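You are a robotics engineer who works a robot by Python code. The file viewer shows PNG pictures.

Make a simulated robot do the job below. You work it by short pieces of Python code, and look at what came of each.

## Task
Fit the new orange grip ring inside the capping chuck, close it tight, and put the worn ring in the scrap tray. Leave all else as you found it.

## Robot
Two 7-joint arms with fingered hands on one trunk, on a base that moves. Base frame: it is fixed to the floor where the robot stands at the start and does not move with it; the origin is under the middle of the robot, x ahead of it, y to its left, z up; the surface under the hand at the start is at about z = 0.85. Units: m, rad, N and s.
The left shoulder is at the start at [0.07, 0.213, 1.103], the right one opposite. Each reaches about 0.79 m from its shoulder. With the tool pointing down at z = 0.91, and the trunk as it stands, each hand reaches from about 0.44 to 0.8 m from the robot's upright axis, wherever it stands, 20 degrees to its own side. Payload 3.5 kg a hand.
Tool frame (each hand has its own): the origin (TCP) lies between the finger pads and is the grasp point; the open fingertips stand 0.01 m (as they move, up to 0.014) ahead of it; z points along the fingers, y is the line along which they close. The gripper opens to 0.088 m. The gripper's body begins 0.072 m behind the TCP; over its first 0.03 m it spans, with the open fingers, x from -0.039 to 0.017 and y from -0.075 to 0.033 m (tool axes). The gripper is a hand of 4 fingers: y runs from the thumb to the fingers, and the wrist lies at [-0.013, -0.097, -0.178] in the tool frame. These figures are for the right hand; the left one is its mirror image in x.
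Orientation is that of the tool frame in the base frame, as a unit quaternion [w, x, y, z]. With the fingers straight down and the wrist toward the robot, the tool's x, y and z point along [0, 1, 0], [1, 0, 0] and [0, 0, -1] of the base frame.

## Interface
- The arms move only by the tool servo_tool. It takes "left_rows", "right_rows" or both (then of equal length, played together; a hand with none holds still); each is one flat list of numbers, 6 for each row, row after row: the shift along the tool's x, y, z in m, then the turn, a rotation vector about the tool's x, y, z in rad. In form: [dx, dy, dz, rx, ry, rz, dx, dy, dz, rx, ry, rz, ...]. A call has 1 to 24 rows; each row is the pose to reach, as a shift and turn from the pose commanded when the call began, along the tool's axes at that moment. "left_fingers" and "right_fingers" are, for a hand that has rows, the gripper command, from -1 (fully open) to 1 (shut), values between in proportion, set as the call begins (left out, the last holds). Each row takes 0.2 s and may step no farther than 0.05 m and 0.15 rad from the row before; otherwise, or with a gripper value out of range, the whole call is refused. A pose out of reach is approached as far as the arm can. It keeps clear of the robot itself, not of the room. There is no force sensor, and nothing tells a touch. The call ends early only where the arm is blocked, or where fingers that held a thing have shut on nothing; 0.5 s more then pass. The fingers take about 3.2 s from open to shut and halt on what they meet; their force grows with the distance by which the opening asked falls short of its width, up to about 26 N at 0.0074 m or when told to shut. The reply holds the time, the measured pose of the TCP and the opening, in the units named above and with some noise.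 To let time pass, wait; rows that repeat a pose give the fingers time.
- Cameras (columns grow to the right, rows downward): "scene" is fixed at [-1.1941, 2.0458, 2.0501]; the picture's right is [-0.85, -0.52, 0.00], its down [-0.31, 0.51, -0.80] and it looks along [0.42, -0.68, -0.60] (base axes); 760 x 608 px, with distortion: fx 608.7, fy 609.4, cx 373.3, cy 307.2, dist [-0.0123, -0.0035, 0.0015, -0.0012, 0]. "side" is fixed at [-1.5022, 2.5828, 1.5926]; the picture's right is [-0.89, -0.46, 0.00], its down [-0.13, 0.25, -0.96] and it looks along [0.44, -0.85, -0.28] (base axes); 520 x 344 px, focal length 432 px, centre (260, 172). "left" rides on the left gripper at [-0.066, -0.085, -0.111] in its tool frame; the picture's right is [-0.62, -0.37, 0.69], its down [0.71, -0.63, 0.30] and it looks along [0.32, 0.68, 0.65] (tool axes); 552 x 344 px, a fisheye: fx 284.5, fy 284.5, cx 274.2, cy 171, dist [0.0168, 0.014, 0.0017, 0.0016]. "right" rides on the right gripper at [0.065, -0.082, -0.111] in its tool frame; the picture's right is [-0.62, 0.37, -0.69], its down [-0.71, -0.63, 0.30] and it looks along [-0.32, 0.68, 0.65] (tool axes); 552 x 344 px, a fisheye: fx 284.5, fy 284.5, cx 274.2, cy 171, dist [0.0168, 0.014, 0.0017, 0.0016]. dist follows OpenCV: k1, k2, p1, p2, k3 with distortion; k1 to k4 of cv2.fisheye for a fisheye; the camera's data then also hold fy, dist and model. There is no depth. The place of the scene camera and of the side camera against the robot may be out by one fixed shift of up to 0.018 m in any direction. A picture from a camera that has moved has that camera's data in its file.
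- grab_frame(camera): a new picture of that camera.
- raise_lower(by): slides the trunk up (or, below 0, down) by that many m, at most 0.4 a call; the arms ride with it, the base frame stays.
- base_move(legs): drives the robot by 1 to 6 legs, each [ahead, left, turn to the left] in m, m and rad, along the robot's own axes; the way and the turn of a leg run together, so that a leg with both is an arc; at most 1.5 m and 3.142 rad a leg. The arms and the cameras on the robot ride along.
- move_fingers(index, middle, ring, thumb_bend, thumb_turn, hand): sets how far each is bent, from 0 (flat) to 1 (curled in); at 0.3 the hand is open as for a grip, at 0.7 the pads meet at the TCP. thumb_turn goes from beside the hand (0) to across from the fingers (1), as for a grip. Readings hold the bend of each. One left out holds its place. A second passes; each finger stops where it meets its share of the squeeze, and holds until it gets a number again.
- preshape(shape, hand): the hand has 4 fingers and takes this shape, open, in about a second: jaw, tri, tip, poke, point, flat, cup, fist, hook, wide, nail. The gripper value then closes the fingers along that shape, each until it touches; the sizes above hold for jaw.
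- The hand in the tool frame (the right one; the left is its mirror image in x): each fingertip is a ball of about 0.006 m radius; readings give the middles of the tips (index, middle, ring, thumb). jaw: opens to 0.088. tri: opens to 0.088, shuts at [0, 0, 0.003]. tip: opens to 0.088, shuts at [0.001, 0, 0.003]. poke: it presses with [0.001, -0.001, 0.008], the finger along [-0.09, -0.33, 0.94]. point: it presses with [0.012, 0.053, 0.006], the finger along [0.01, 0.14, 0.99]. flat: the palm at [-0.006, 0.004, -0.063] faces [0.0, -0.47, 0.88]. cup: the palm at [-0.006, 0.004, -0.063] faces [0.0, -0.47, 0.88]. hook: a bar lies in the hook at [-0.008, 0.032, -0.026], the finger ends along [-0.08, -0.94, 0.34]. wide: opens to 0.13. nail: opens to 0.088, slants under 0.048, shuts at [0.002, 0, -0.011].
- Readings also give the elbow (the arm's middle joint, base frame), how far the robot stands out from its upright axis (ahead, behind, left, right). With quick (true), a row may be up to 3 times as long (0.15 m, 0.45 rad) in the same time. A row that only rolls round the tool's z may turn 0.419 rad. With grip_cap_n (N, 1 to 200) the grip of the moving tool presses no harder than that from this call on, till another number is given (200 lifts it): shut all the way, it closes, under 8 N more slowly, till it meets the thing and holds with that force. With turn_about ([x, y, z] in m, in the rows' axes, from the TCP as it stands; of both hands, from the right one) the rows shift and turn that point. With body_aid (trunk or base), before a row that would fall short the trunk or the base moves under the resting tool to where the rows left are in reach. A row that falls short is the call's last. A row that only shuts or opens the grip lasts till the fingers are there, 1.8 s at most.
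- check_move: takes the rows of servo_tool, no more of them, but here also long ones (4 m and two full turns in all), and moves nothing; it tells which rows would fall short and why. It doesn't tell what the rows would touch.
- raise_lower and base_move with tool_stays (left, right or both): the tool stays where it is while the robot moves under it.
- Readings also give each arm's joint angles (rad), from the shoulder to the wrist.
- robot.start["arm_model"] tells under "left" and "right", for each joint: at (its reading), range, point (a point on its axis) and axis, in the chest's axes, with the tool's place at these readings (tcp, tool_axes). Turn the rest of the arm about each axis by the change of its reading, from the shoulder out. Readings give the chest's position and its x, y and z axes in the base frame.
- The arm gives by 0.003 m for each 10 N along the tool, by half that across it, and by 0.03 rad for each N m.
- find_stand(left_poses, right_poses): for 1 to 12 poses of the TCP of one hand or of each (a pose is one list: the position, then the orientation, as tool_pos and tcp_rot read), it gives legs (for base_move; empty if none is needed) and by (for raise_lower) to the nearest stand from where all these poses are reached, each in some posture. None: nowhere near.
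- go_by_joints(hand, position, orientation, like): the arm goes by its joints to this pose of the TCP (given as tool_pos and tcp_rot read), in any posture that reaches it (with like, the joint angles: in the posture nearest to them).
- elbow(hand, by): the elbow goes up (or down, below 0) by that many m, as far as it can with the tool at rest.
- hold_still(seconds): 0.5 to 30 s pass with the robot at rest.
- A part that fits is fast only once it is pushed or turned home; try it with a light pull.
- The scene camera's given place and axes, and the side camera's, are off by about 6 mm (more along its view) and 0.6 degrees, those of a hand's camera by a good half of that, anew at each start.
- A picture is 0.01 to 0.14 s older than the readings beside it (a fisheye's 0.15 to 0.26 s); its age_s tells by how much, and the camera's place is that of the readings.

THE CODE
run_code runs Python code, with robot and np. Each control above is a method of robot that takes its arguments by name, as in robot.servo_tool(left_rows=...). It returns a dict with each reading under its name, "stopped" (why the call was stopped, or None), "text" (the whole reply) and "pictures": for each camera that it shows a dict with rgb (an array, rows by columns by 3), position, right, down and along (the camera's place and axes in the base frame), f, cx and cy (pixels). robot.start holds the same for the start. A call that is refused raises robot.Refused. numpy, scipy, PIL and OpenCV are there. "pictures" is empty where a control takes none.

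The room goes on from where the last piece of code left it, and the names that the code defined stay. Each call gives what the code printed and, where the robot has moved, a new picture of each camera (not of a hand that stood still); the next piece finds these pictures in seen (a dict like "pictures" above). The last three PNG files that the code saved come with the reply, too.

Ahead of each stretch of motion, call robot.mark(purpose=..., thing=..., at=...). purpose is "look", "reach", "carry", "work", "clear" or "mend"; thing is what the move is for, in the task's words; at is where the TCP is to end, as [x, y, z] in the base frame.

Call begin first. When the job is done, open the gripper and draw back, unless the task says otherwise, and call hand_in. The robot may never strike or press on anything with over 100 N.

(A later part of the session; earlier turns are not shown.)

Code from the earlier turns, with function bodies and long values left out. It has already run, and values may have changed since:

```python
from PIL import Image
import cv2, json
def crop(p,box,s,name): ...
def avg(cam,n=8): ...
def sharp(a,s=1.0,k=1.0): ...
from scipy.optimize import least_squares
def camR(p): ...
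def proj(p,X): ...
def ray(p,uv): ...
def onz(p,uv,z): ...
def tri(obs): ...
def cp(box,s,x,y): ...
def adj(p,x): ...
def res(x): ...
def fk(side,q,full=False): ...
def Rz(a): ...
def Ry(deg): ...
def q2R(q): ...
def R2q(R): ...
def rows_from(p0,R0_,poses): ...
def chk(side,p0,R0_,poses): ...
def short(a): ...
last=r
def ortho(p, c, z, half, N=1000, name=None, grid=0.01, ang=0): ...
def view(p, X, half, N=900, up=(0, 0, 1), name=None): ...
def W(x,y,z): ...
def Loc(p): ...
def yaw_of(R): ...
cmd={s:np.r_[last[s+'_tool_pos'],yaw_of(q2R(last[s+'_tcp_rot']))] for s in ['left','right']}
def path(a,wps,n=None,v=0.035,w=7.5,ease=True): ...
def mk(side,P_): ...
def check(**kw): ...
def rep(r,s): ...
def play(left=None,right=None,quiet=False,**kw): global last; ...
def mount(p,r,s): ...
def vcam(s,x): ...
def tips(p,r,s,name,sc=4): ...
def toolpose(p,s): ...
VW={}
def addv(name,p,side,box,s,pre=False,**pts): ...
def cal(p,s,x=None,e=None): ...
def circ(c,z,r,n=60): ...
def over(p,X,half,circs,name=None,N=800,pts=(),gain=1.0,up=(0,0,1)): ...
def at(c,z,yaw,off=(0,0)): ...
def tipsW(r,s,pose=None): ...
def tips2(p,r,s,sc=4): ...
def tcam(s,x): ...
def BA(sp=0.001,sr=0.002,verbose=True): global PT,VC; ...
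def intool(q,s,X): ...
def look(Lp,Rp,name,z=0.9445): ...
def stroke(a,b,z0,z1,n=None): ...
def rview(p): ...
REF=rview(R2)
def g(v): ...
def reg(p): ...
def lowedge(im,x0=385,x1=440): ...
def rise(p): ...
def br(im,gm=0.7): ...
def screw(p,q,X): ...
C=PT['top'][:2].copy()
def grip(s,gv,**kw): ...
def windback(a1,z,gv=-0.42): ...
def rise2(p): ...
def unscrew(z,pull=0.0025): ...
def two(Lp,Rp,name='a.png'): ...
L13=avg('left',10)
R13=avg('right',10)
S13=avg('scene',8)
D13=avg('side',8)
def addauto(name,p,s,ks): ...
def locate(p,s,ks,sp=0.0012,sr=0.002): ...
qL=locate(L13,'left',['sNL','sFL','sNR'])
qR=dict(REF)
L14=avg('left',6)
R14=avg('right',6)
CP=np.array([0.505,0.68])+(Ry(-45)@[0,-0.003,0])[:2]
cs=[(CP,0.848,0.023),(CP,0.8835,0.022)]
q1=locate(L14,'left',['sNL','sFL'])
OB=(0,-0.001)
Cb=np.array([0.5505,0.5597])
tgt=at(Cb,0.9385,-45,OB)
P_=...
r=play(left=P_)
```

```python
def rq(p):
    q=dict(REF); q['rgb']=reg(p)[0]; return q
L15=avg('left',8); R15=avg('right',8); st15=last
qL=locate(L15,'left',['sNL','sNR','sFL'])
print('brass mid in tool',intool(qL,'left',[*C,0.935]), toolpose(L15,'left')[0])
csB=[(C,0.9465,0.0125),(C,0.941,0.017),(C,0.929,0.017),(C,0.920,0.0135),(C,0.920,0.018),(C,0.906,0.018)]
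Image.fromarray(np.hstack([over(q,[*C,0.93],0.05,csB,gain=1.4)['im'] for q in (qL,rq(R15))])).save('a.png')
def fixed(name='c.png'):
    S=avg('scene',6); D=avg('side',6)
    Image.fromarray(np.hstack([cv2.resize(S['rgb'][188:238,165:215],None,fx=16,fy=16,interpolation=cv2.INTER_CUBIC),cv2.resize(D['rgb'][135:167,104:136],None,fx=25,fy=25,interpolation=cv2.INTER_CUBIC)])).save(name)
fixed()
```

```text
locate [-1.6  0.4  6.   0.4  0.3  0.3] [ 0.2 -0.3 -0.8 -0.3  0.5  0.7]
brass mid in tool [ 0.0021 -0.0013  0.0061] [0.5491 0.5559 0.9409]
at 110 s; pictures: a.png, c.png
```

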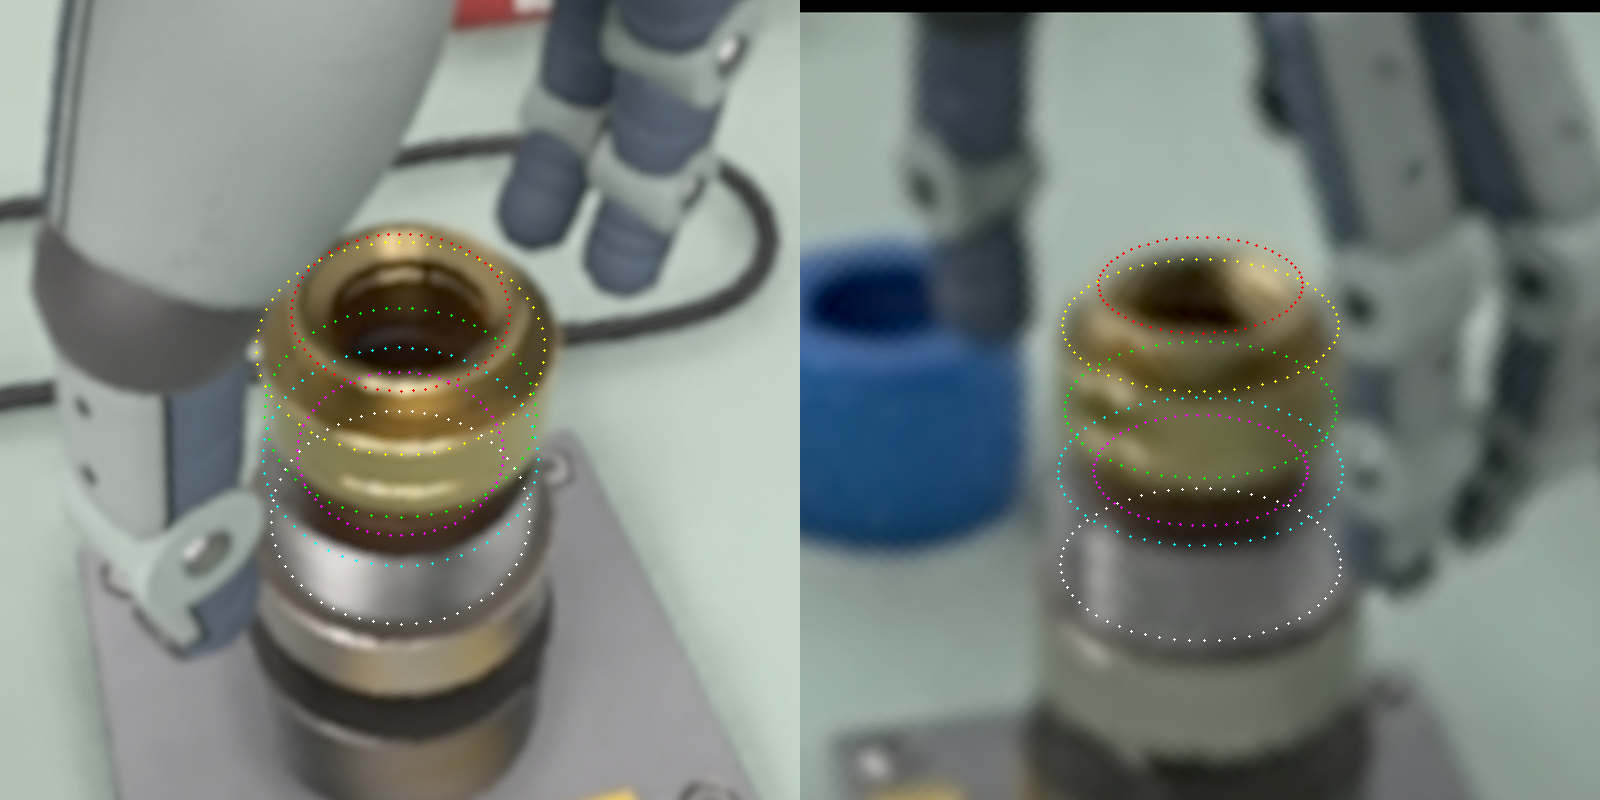

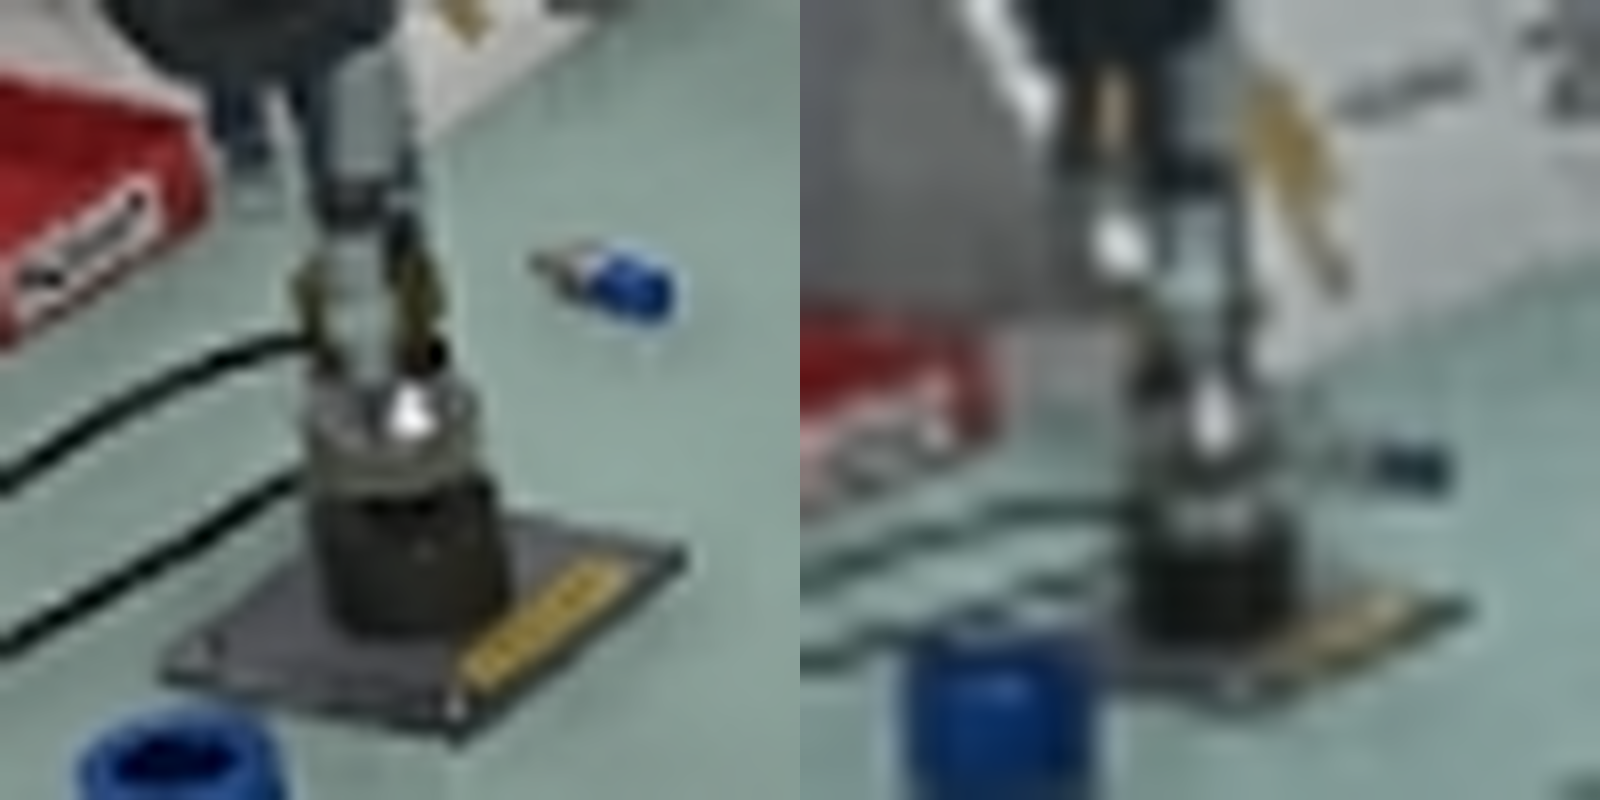

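```python
vL=view(qL,[*C,0.93],0.05,800); vR=view(rq(R15),[*C,0.93],0.05,800)
for n,a,b in [('index',(622,255),(690,500)),('middle',(535,210),(595,545)),('thumb',(205,610),(180,300))]:
    X,e=tri([(vL,a),(vR,b)]); print(n,X,e,intool(qL,'left',X))
X,e=tri([(vL,(406,307)),(vR,(403,296))]); print('brass top',X,e,intool(qL,'left',X))
```

```text
index [0.579  0.5262 0.9308] [0.0053, 0.0053] [-0.0008  0.0425  0.0103]
middle [0.5764 0.5346 0.9288] [0.0058, 0.0058] [0.0033 0.0347 0.0123]
thumb [0.5219 0.5836 0.9314] [0.0001, 0.0001] [-0.0003 -0.0386  0.0098]
brass top [0.5506 0.5582 0.9455] [0.0003, 0.0003] [ 0.0019 -0.0003 -0.0044]
at 110 s; pictures: none, as the robot has not moved
```

```python
robot.mark(purpose='reach',thing='brass piece on the worn ring',at=[0.551,0.558,0.943])
t=cmd['left'].copy(); t[:3]+=Ry(-45)@[0.0016,0.0003,-0.003]
r=play(left=np.array([t]*8),left_fingers=1.0,grip_cap_n=9); print(r['left_fingertips'],r['left_bend'])
L16=avg('left',6); R16=avg('right',6); st16=r; BRPOSE=cmd['left'].copy()
qL16=locate(L16,'left',['sNL','sNR','sFL']); print(intool(qL16,'left',[*C,0.935]))
Image.fromarray(np.hstack([over(q,[*C,0.93],0.05,csB,gain=1.4)['im'] for q in (qL16,rq(R16))])).save('a.png')
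```

```text
left t 112.0 pos [0.5518 0.5561 0.9433] err mm [-0.8 -3.8  1.8] rot err(world) deg [0.06 0.15 0.03] yaw -45.0 open 0.0288 stopped None
[[-0.0072, 0.017, 0.0033], [0.0069, 0.0169, 0.0033], [0.0212, -0.0056, -0.0478], [-0.0001, -0.025, 0.0022]] [0.6, 0.61, 0.96, 0.55, 1.0]
locate [-2.3  0.1  4.5  0.6 -0.7  1.5] [ 0.2  0.1 -0.8 -0.5  0.5  0.4]
[ 0.0012 -0.0029  0.0081]
at 112 s; pictures: scene, left, side, a.png
```

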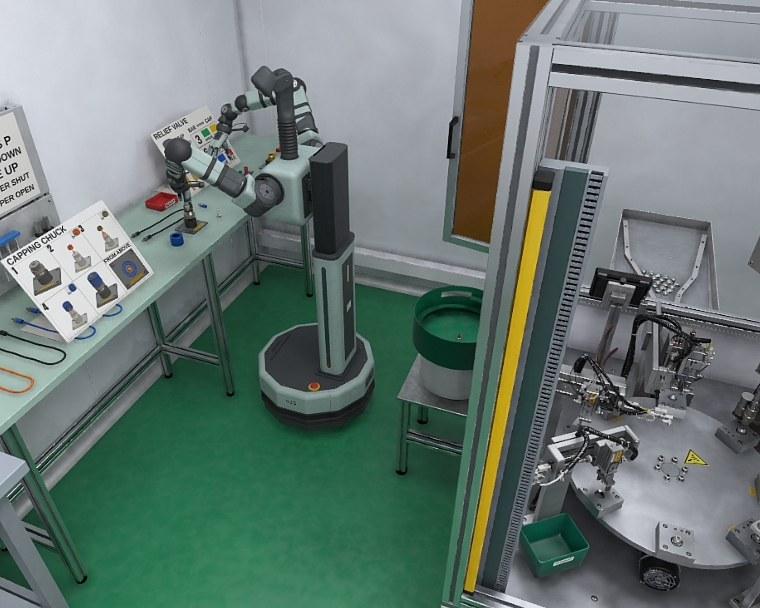

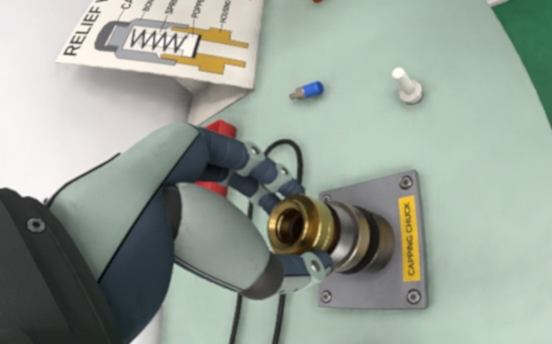

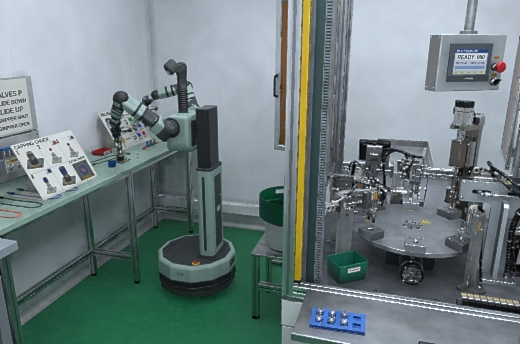

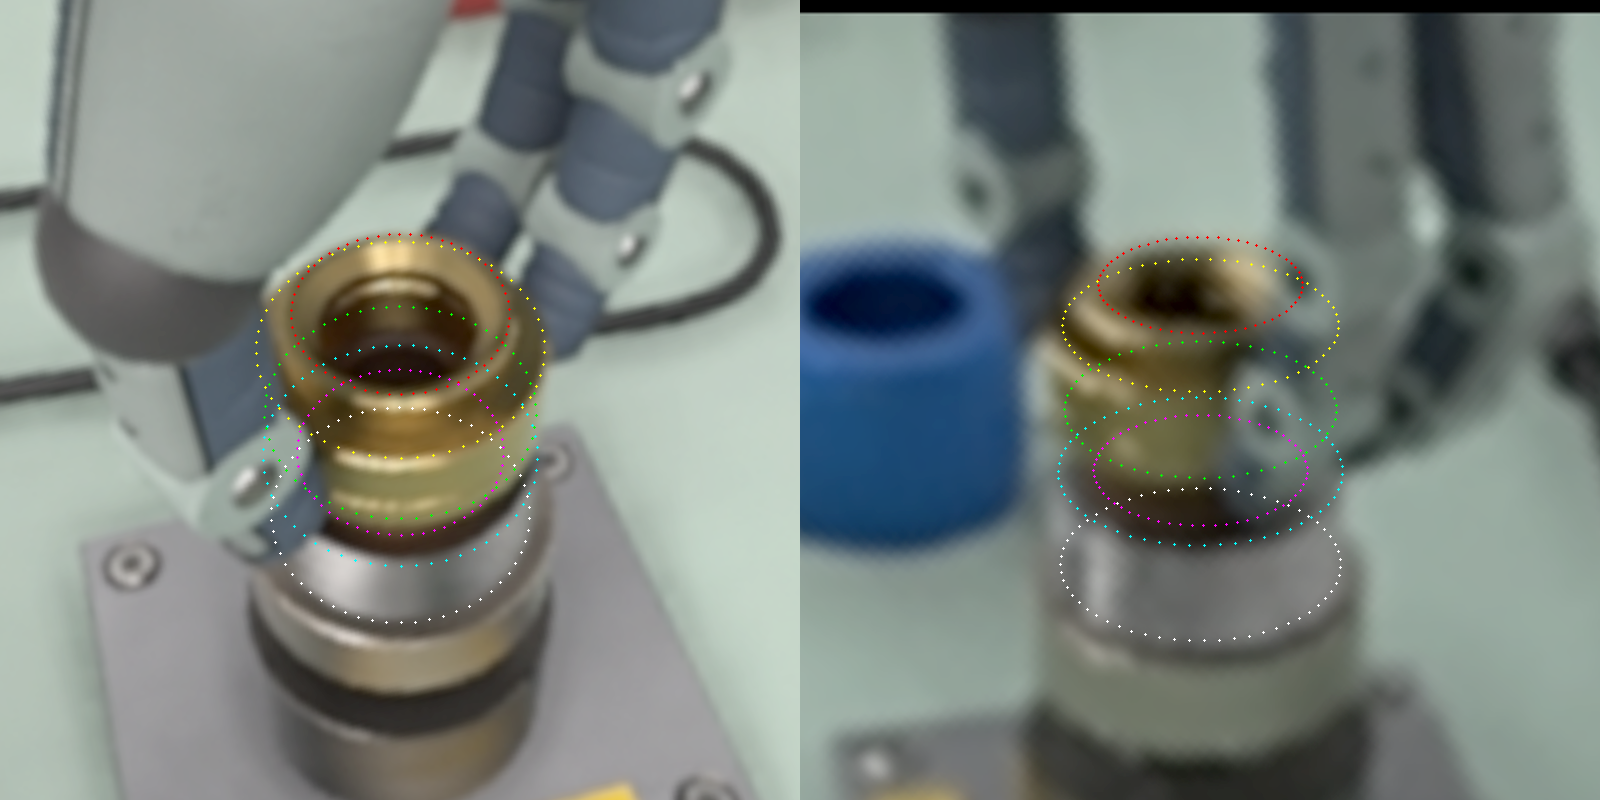

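```python
robot.mark(purpose='carry',thing='brass piece',at=[0.50,0.685,0.98])
t=cmd['left'].copy(); t[:3]+=Ry(-45)@[0,0.0018,0]
up=np.array([t+[0,0,d,0] for d in (0.001,0.004,0.009,0.016,0.025)])
r=play(left=up); print(r['left_fingertips'])
L17=avg('left',6); R17=avg('right',6); st17=r; BRUP=cmd['left'].copy()
qL17=locate(L17,'left',['sNL','sNR','sFL']); print(intool(qL17,'left',[*C,0.935]))
Image.fromarray(np.hstack([over(q,[*C,0.94],0.05,csB,gain=1.4)['im'] for q in (qL17,rq(R17))])).save('a.png')
```

```text
left t 113.5 pos [0.554  0.5565 0.9688] err mm [ 0.2 -2.1  2.3] rot err(world) deg [0.   0.   0.03] yaw -45.0 open 0.0278 stopped None
[[-0.008, 0.0167, 0.0029], [0.0069, 0.0169, 0.0033], [0.0212, -0.0041, -0.0548], [0.0, -0.024, 0.0025]]
locate [-1.1  0.7  3.9  0.   0.4 -0.2] [ 0.1  0.  -0.7 -0.3  0.5  0.4]
[ 0.0009 -0.003   0.0333]
at 114 s; pictures: scene, left, side, a.png
```

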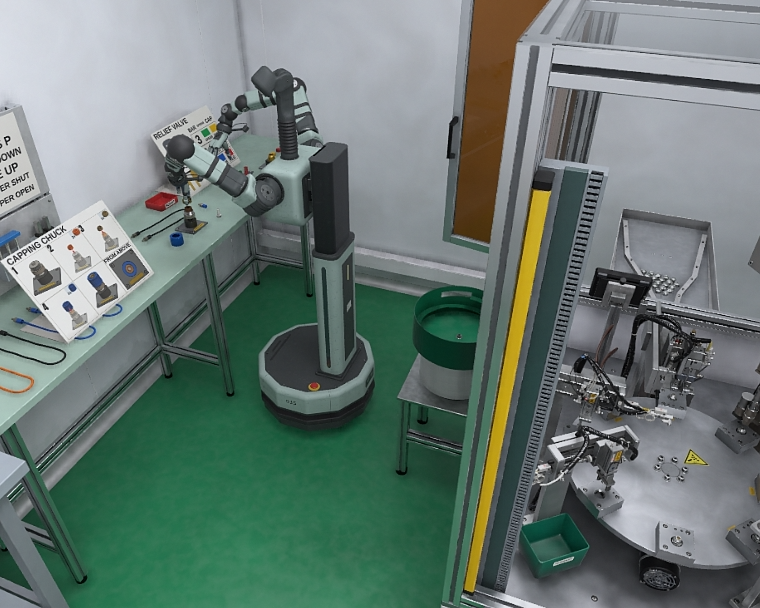

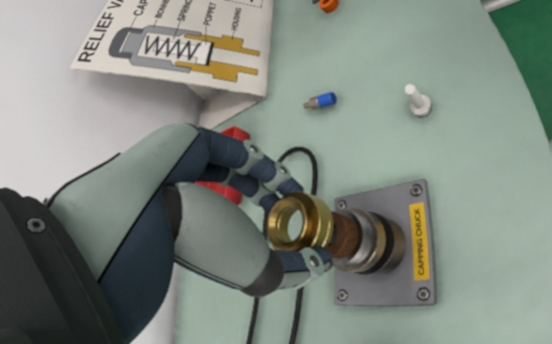

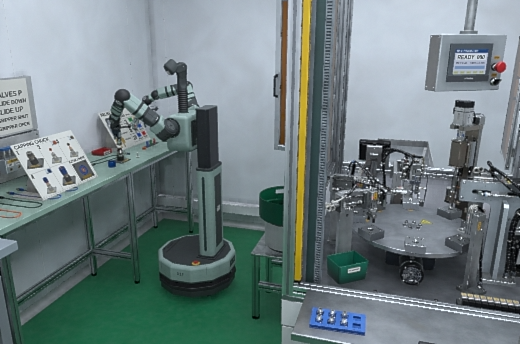

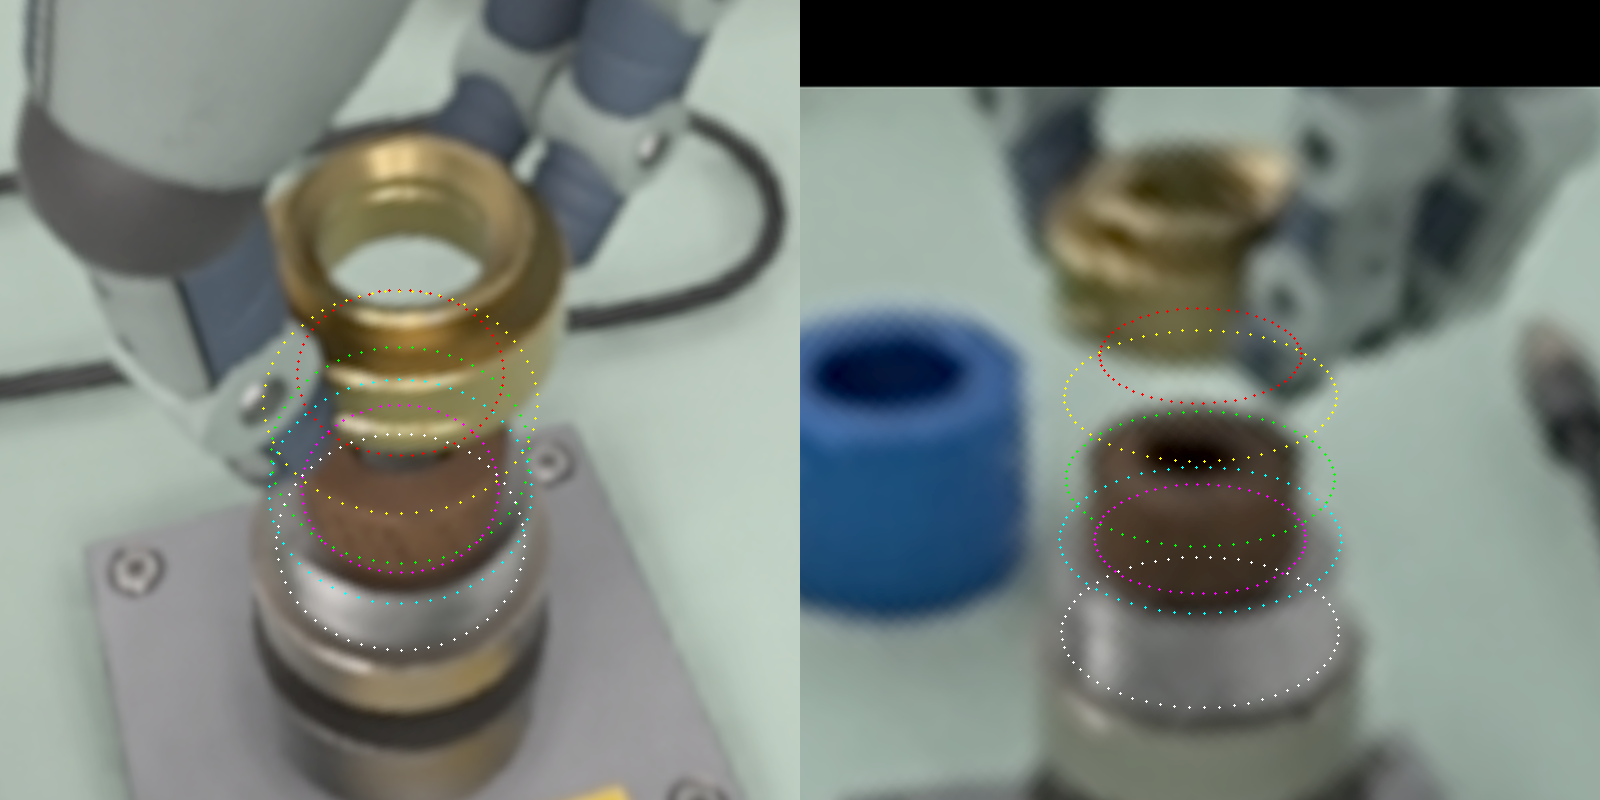

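```python
robot.mark(purpose='reach',thing='worn ring',at=[0.550,0.559,0.937])
r=robot.preshape(shape='tri',hand='right'); print(r['right_fingertips'],r['left_fingertips'],r['left_opening'])
WAIT_L=np.array([0.535,0.705,0.965,-65]); YR=45
hov=np.array([0.550,0.5595,0.962,YR])
pr_=path(cmd['right'],[[0.555,0.53,0.99,YR+4],hov],v=0.026)
pl_=path(cmd['left'],[WAIT_L],n=8); pl_=np.vstack([pl_]+[pl_[-1:]]*(len(pr_)-8))
ck=check(left=pl_,right=pr_); print(len(pr_),ck)
if ck==['every row is in reach']:
    r=play(left=pl_,right=pr_,right_fingers=0.05); print(r['text'])
```

```text
[[0.0074, 0.0486, 0.0025], [-0.0072, 0.0502, 0.003], [-0.0211, -0.0065, -0.0423], [0.0003, -0.0498, 0.0017]] [[-0.008, 0.0167, 0.0029], [0.0069, 0.0169, 0.0033], [0.0212, -0.0041, -0.0548], [0.0, -0.024, 0.0025]] 0.0278
13 ['every row is in reach']
left t 118.2 pos [0.5355 0.7053 0.9664] err mm [0.5 0.3 1.4] rot err(world) deg [ 0.06  0.25 -0.04] yaw -65.0 open 0.0263 stopped None
right t 118.2 pos [0.5481 0.5594 0.9625] err mm [-1.9 -0.1  0.5] rot err(world) deg [-0.11  0.04  0.08] yaw 45.0 open 0.0417 stopped None
t: 118.2
left_tool_pos: [0.5355, 0.7053, 0.9664]
left_tcp_rot: [-0.001, 0.976, 0.216, -0.002]
left_opening: 0.0263
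left_shape: tri
left_bend: [0.59, 0.61, 1.0, 0.55, 1.0]
left_fingertips: [[-0.0078, 0.0164, 0.0036], [0.0078, 0.016, 0.0038], [0.0205, -0.003, -0.0542], [-0.0005, -0.0234, 0.0017]]
left_joint angles: [2.553, 0.726, 0.318, 1.756, 0.19, -0.785, -1.62]
left_elbow: [0.2415, 0.8229, 1.2756]
right_tool_pos: [0.5481, 0.5594, 0.9625]
right_tcp_rot: [0.0, 0.382, 0.924, -0.001]
right_opening: 0.0417
right_shape: tri
right_bend: [0.51, 0.51, 0.95, 0.5, 1.0]
right_fingertips: [[0.007, 0.0272, 0.0029], [-0.0074, 0.0268, 0.0034], [-0.0214, -0.0061, -0.0475], [0.0, -0.0268, 0.0018]]
right_joint angles: [2.414, -0.026, 0.929, 1.822, 0.545, -0.04, -0.239]
right_elbow: [0.4093, 0.2608, 1.3096]
left joints allow a turn about the tool's z of: [2.443, -2.618]
right joints allow a turn about the tool's z of: [0.524, -2.443]
trunk travel left (down, up): [-0.666, 0.174]
robot x, y, heading: [0.101, 0.3887, 0.193]
stands out: [0.529, 0.265, 0.479, 0.275]
chest position: [0.1038, 0.3881, 1.102]
chest axes: [[0.9819, 0.1892, -0.0031], [-0.1892, 0.9819, -0.0014], [0.0028, 0.0019, 1.0]]
at 118 s; pictures: scene, right, left, side
```

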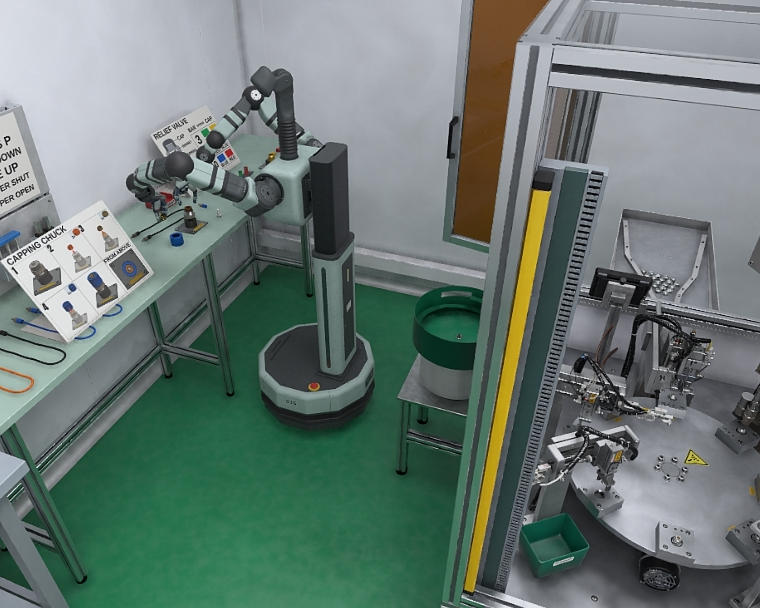

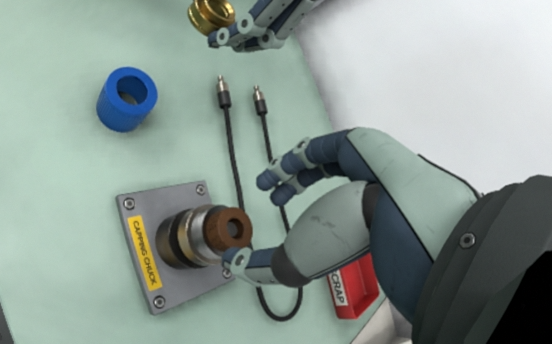

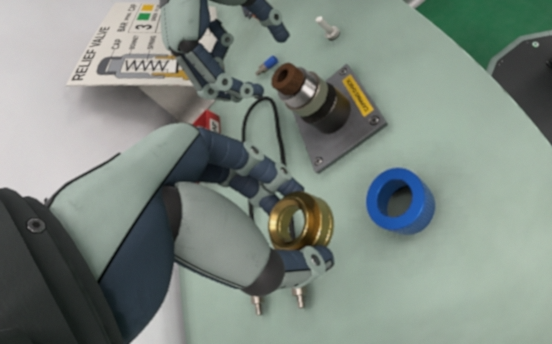

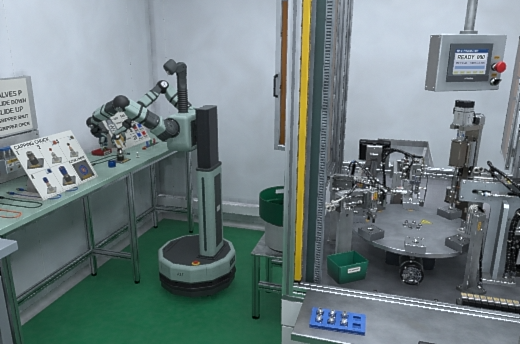

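```python
L18=avg('left',8); R18=avg('right',8); st18=last
qL=locate(L18,'left',['sNL','sFL']); qR=locate(R18,'right',['sNL','sNR','sFL','sFR'])
print('ring in right tool',intool(qR,'right',[*C,0.927]),toolpose(R18,'right')[0])
csR=[(C,0.933,0.0135),(C,0.933,0.0065),(C,0.920,0.0135),(C,0.920,0.018),(C,0.906,0.018)]
Image.fromarray(np.hstack([over(q,[*C,0.935],0.045,csR,gain=1.4)['im'] for q in (qL,qR)])).save('a.png')
def inhand(ps,name='b.png'):
    Image.fromarray(br(np.hstack([cv2.resize(p['rgb'][165:290,250:350],None,fx=5,fy=5,interpolation=cv2.INTER_CUBIC) for p in ps]))).save(name)
inhand([L16,L17,L18])
```

```text
locate [ 0.1  0.2  0.2  0.5 -0.3 -0.7] [-0.2  0.1  0.2 -0.1]
locate [ 0.1  0.2  2.3 -0.1  1.5  0.5] [-0.  -0.2  0.2  0.3 -0.4  0.2  0.2 -0.4]
ring in right tool [-0.0022  0.0006  0.036 ] [0.5482 0.5585 0.9625]
at 118 s; pictures: a.png, b.png
```

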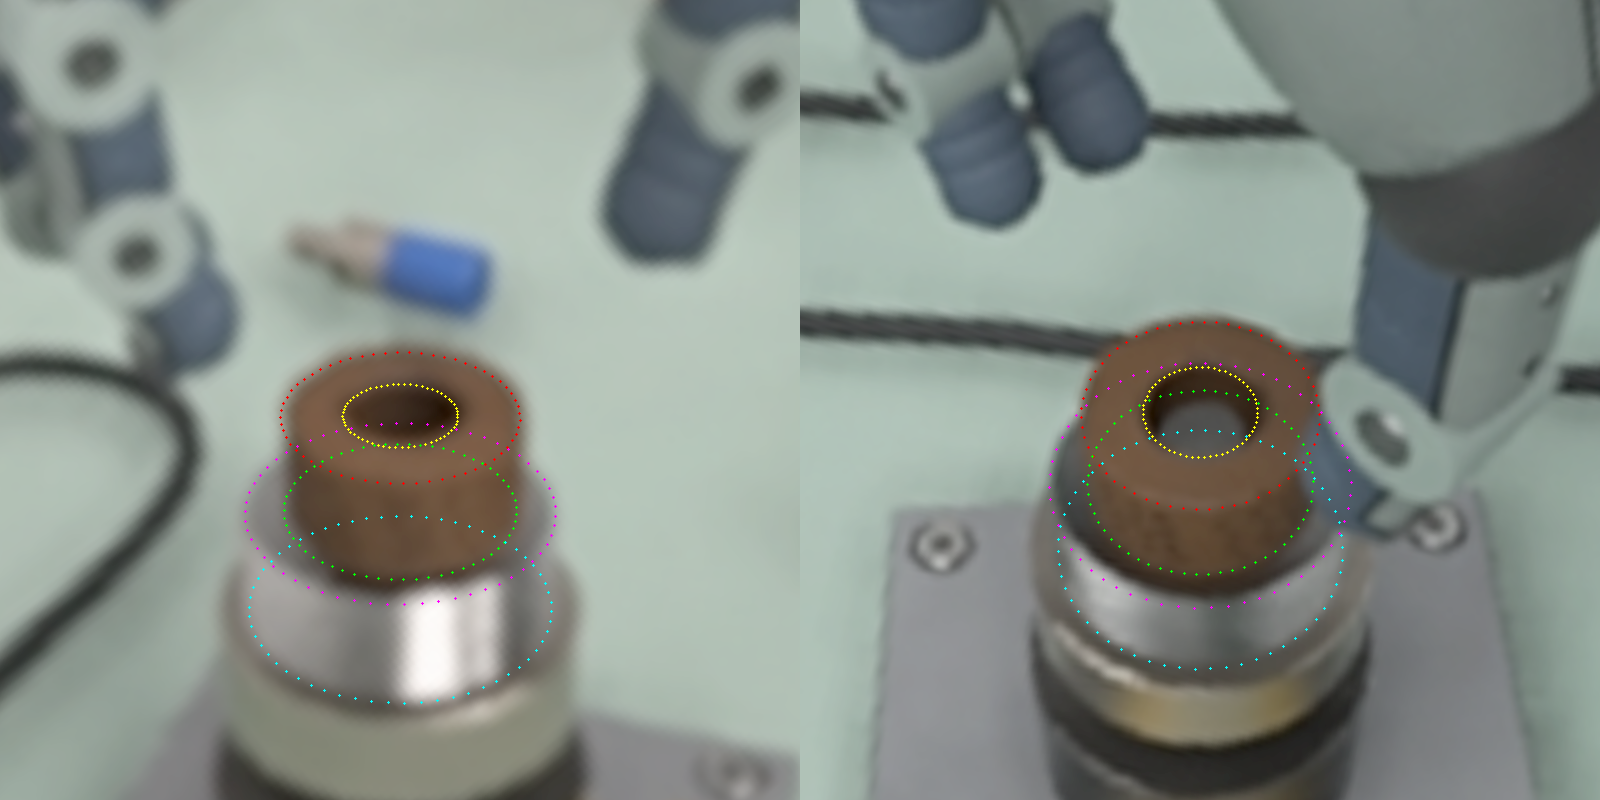

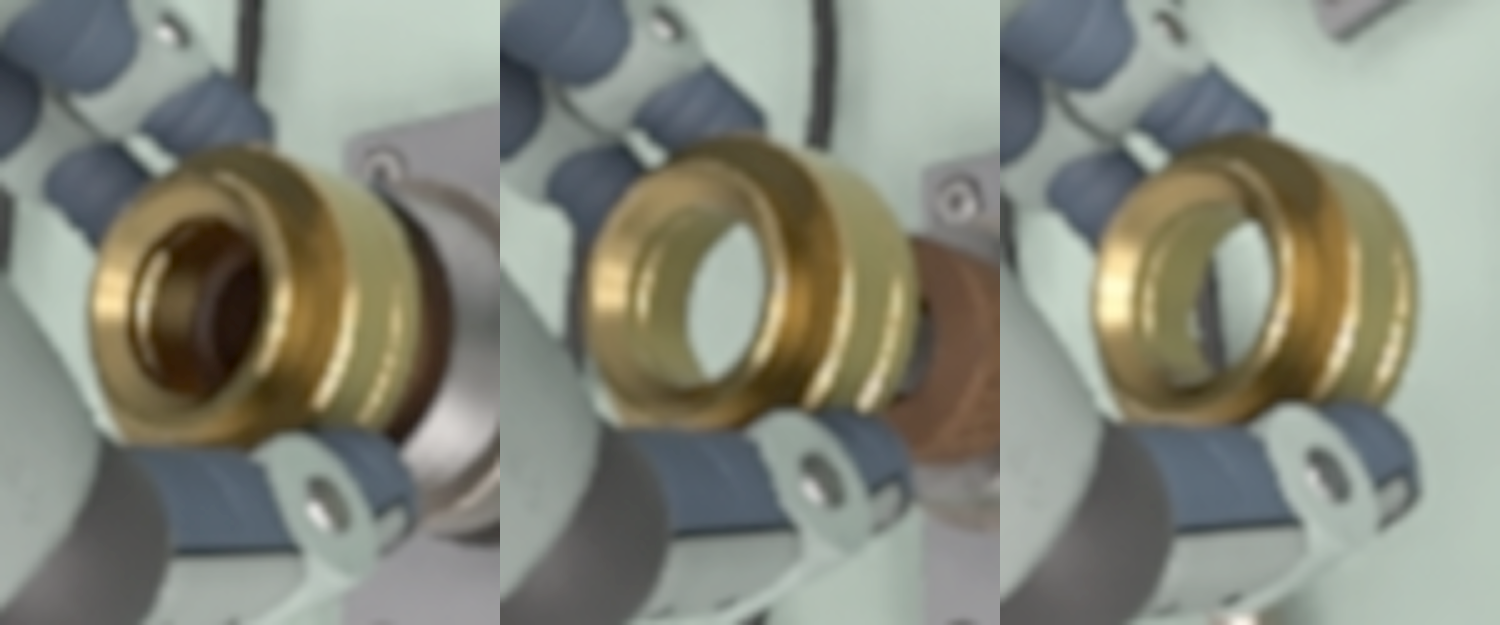

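```python
vL=view(qL,[*C,0.935],0.045,800); vR=view(qR,[*C,0.935],0.045,800)
for n,a,b in [('index',(195,325),(185,175)),('thumb',(660,215),(570,480))]:
    X,e=tri([(vL,a),(vR,b)]); print(n,X,e,intool(qR,'right',X))
qL18,qR18=qL,qR
t=cmd['right'].copy(); t[:3]+=Ry(YR)@[-0.0022,0.0016,0.027]
P_=np.array([t+[0,0,d,0] for d in (0.02,0.011,0.004,0)])
robot.mark(purpose='reach',thing='worn ring',at=[0.551,0.559,0.936])
r=play(right=P_,right_fingers=0.15); print(r['right_fingertips'])
R19=avg('right',6); L19=avg('left',6)
qL=locate(L19,'left',['sNL','sFL']); qR=locate(R19,'right',['sNL','sNR','sFL'])
print('ring in right tool',intool(qR,'right',[*C,0.927]),toolpose(R19,'right')[0])
Image.fromarray(np.hstack([over(q,[*C,0.93],0.045,csR,gain=1.4)['im'] for q in (qL,qR)])).save('a.png')
```

```text
index [0.5606 0.5841 0.9556] [0.0006, 0.0006] [0.0079 0.0258 0.0075]
thumb [0.5276 0.5399 0.9549] [0.0004, 0.0004] [ 0.0001 -0.0288  0.0081]
right t 119.4 pos [0.5534 0.5584 0.9383] err mm [ 0.7 -0.7  3.3] rot err(world) deg [-0.11  0.04  0.08] yaw 45.0 open 0.0379 stopped None
[[0.0072, 0.0251, 0.0031], [-0.0075, 0.0257, 0.0033], [-0.021, -0.0059, -0.0453], [0.0001, -0.0242, 0.0029]]
locate [ 0.   0.2  0.2  0.5 -0.4 -0.7] [-0.2  0.1  0.2 -0.1]
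locate [ 0.3  0.4  1.4 -0.8  1.5  2.3] [-0.1 -0.4  0.3  0.3 -0.3  0. ]
ring in right tool [ 0.0011 -0.001   0.0113] [0.5524 0.5574 0.9361]
at 119 s; pictures: scene, right, side, a.png
```

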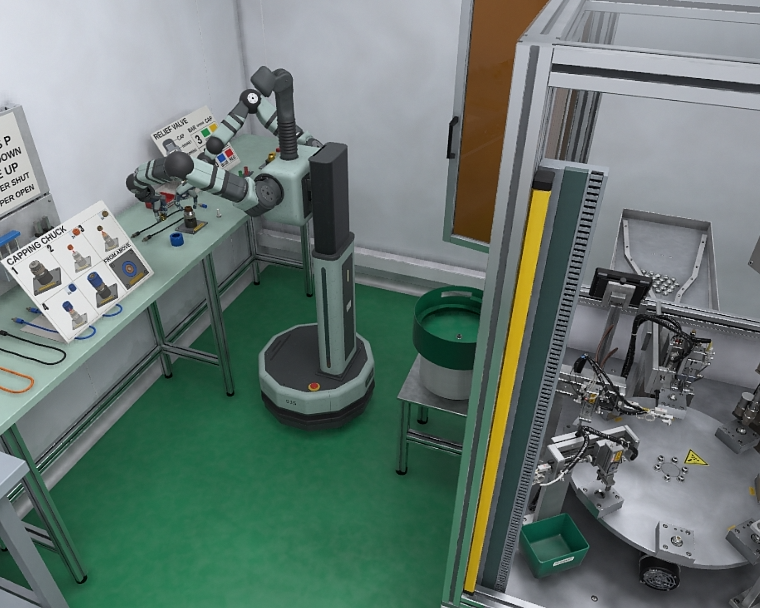

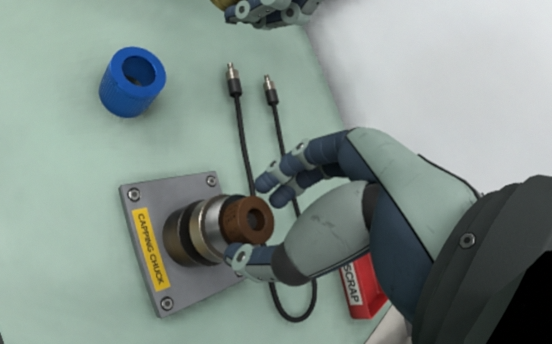

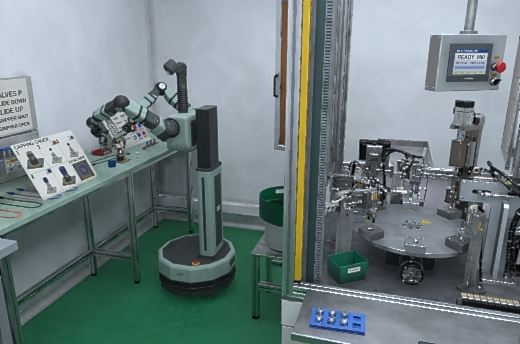

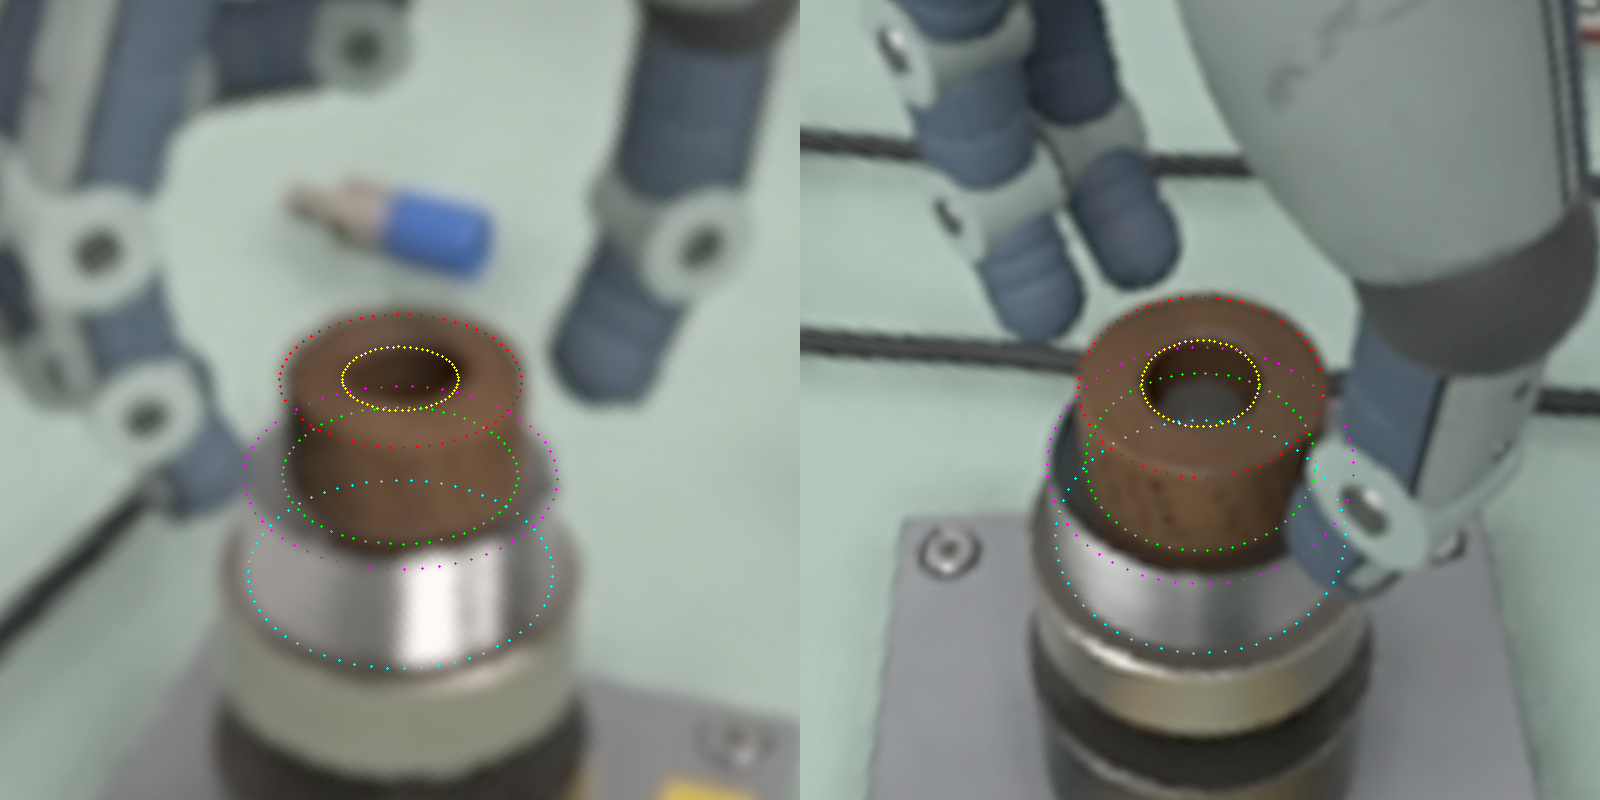

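```python
R19=avg('right',6); qR=locate(R19,'right',['sNL','sNR','sFL']); e=intool(qR,'right',[*C,0.927]); print(e)
t=cmd['right'].copy(); t[:3]+=Ry(YR)@[0.7*e[0],0,e[2]-0.0085]
r=play(right=np.array([t]*6),right_fingers=1.0,grip_cap_n=5); print(r['right_fingertips'],r['right_bend'],r['left_opening'])
R20=avg('right',6); L20=avg('left',6); WORNPOSE=cmd['right'].copy()
qL=locate(L20,'left',['sNL','sFL']); qR=locate(R20,'right',['sNL','sNR','sFL']); qR20=qR
print('ring in right tool',intool(qR,'right',[*C,0.927]),toolpose(R20,'right')[0])
Image.fromarray(np.hstack([over(q,[*C,0.93],0.045,csR,gain=1.4)['im'] for q in (qL,qR)])).save('a.png')
inhand([L17,L18,L20])
```

```text
locate [ 0.3  0.4  1.4 -0.8  1.5  2.3] [-0.1 -0.4  0.3  0.3 -0.3  0. ]
[ 0.0011 -0.001   0.0113]
right t 121.1 pos [0.5511 0.5585 0.9341] err mm [-1.  -1.1  1.9] rot err(world) deg [-0.11  0.04  0.08] yaw 45.0 open 0.0243 stopped None
[[0.008, 0.0164, 0.0026], [-0.0077, 0.0167, 0.0031], [-0.0217, -0.0056, -0.0503], [0.0008, -0.0182, 0.0024]] [0.6, 0.6, 0.98, 0.58, 1.0] 0.0262
locate [-0.2  0.7  0.5  0.4 -0.7 -0.9] [-0.4 -0.   0.4  0. ]
locate [-0.2  0.6  1.  -0.2  1.1  0.9] [-0.1 -0.4  0.3  0.2 -0.3  0.2]
ring in right tool [ 0.0001 -0.0002  0.0082] [0.5505 0.558  0.9344]
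at 121 s; pictures: scene, right, side, a.png, b.png
```

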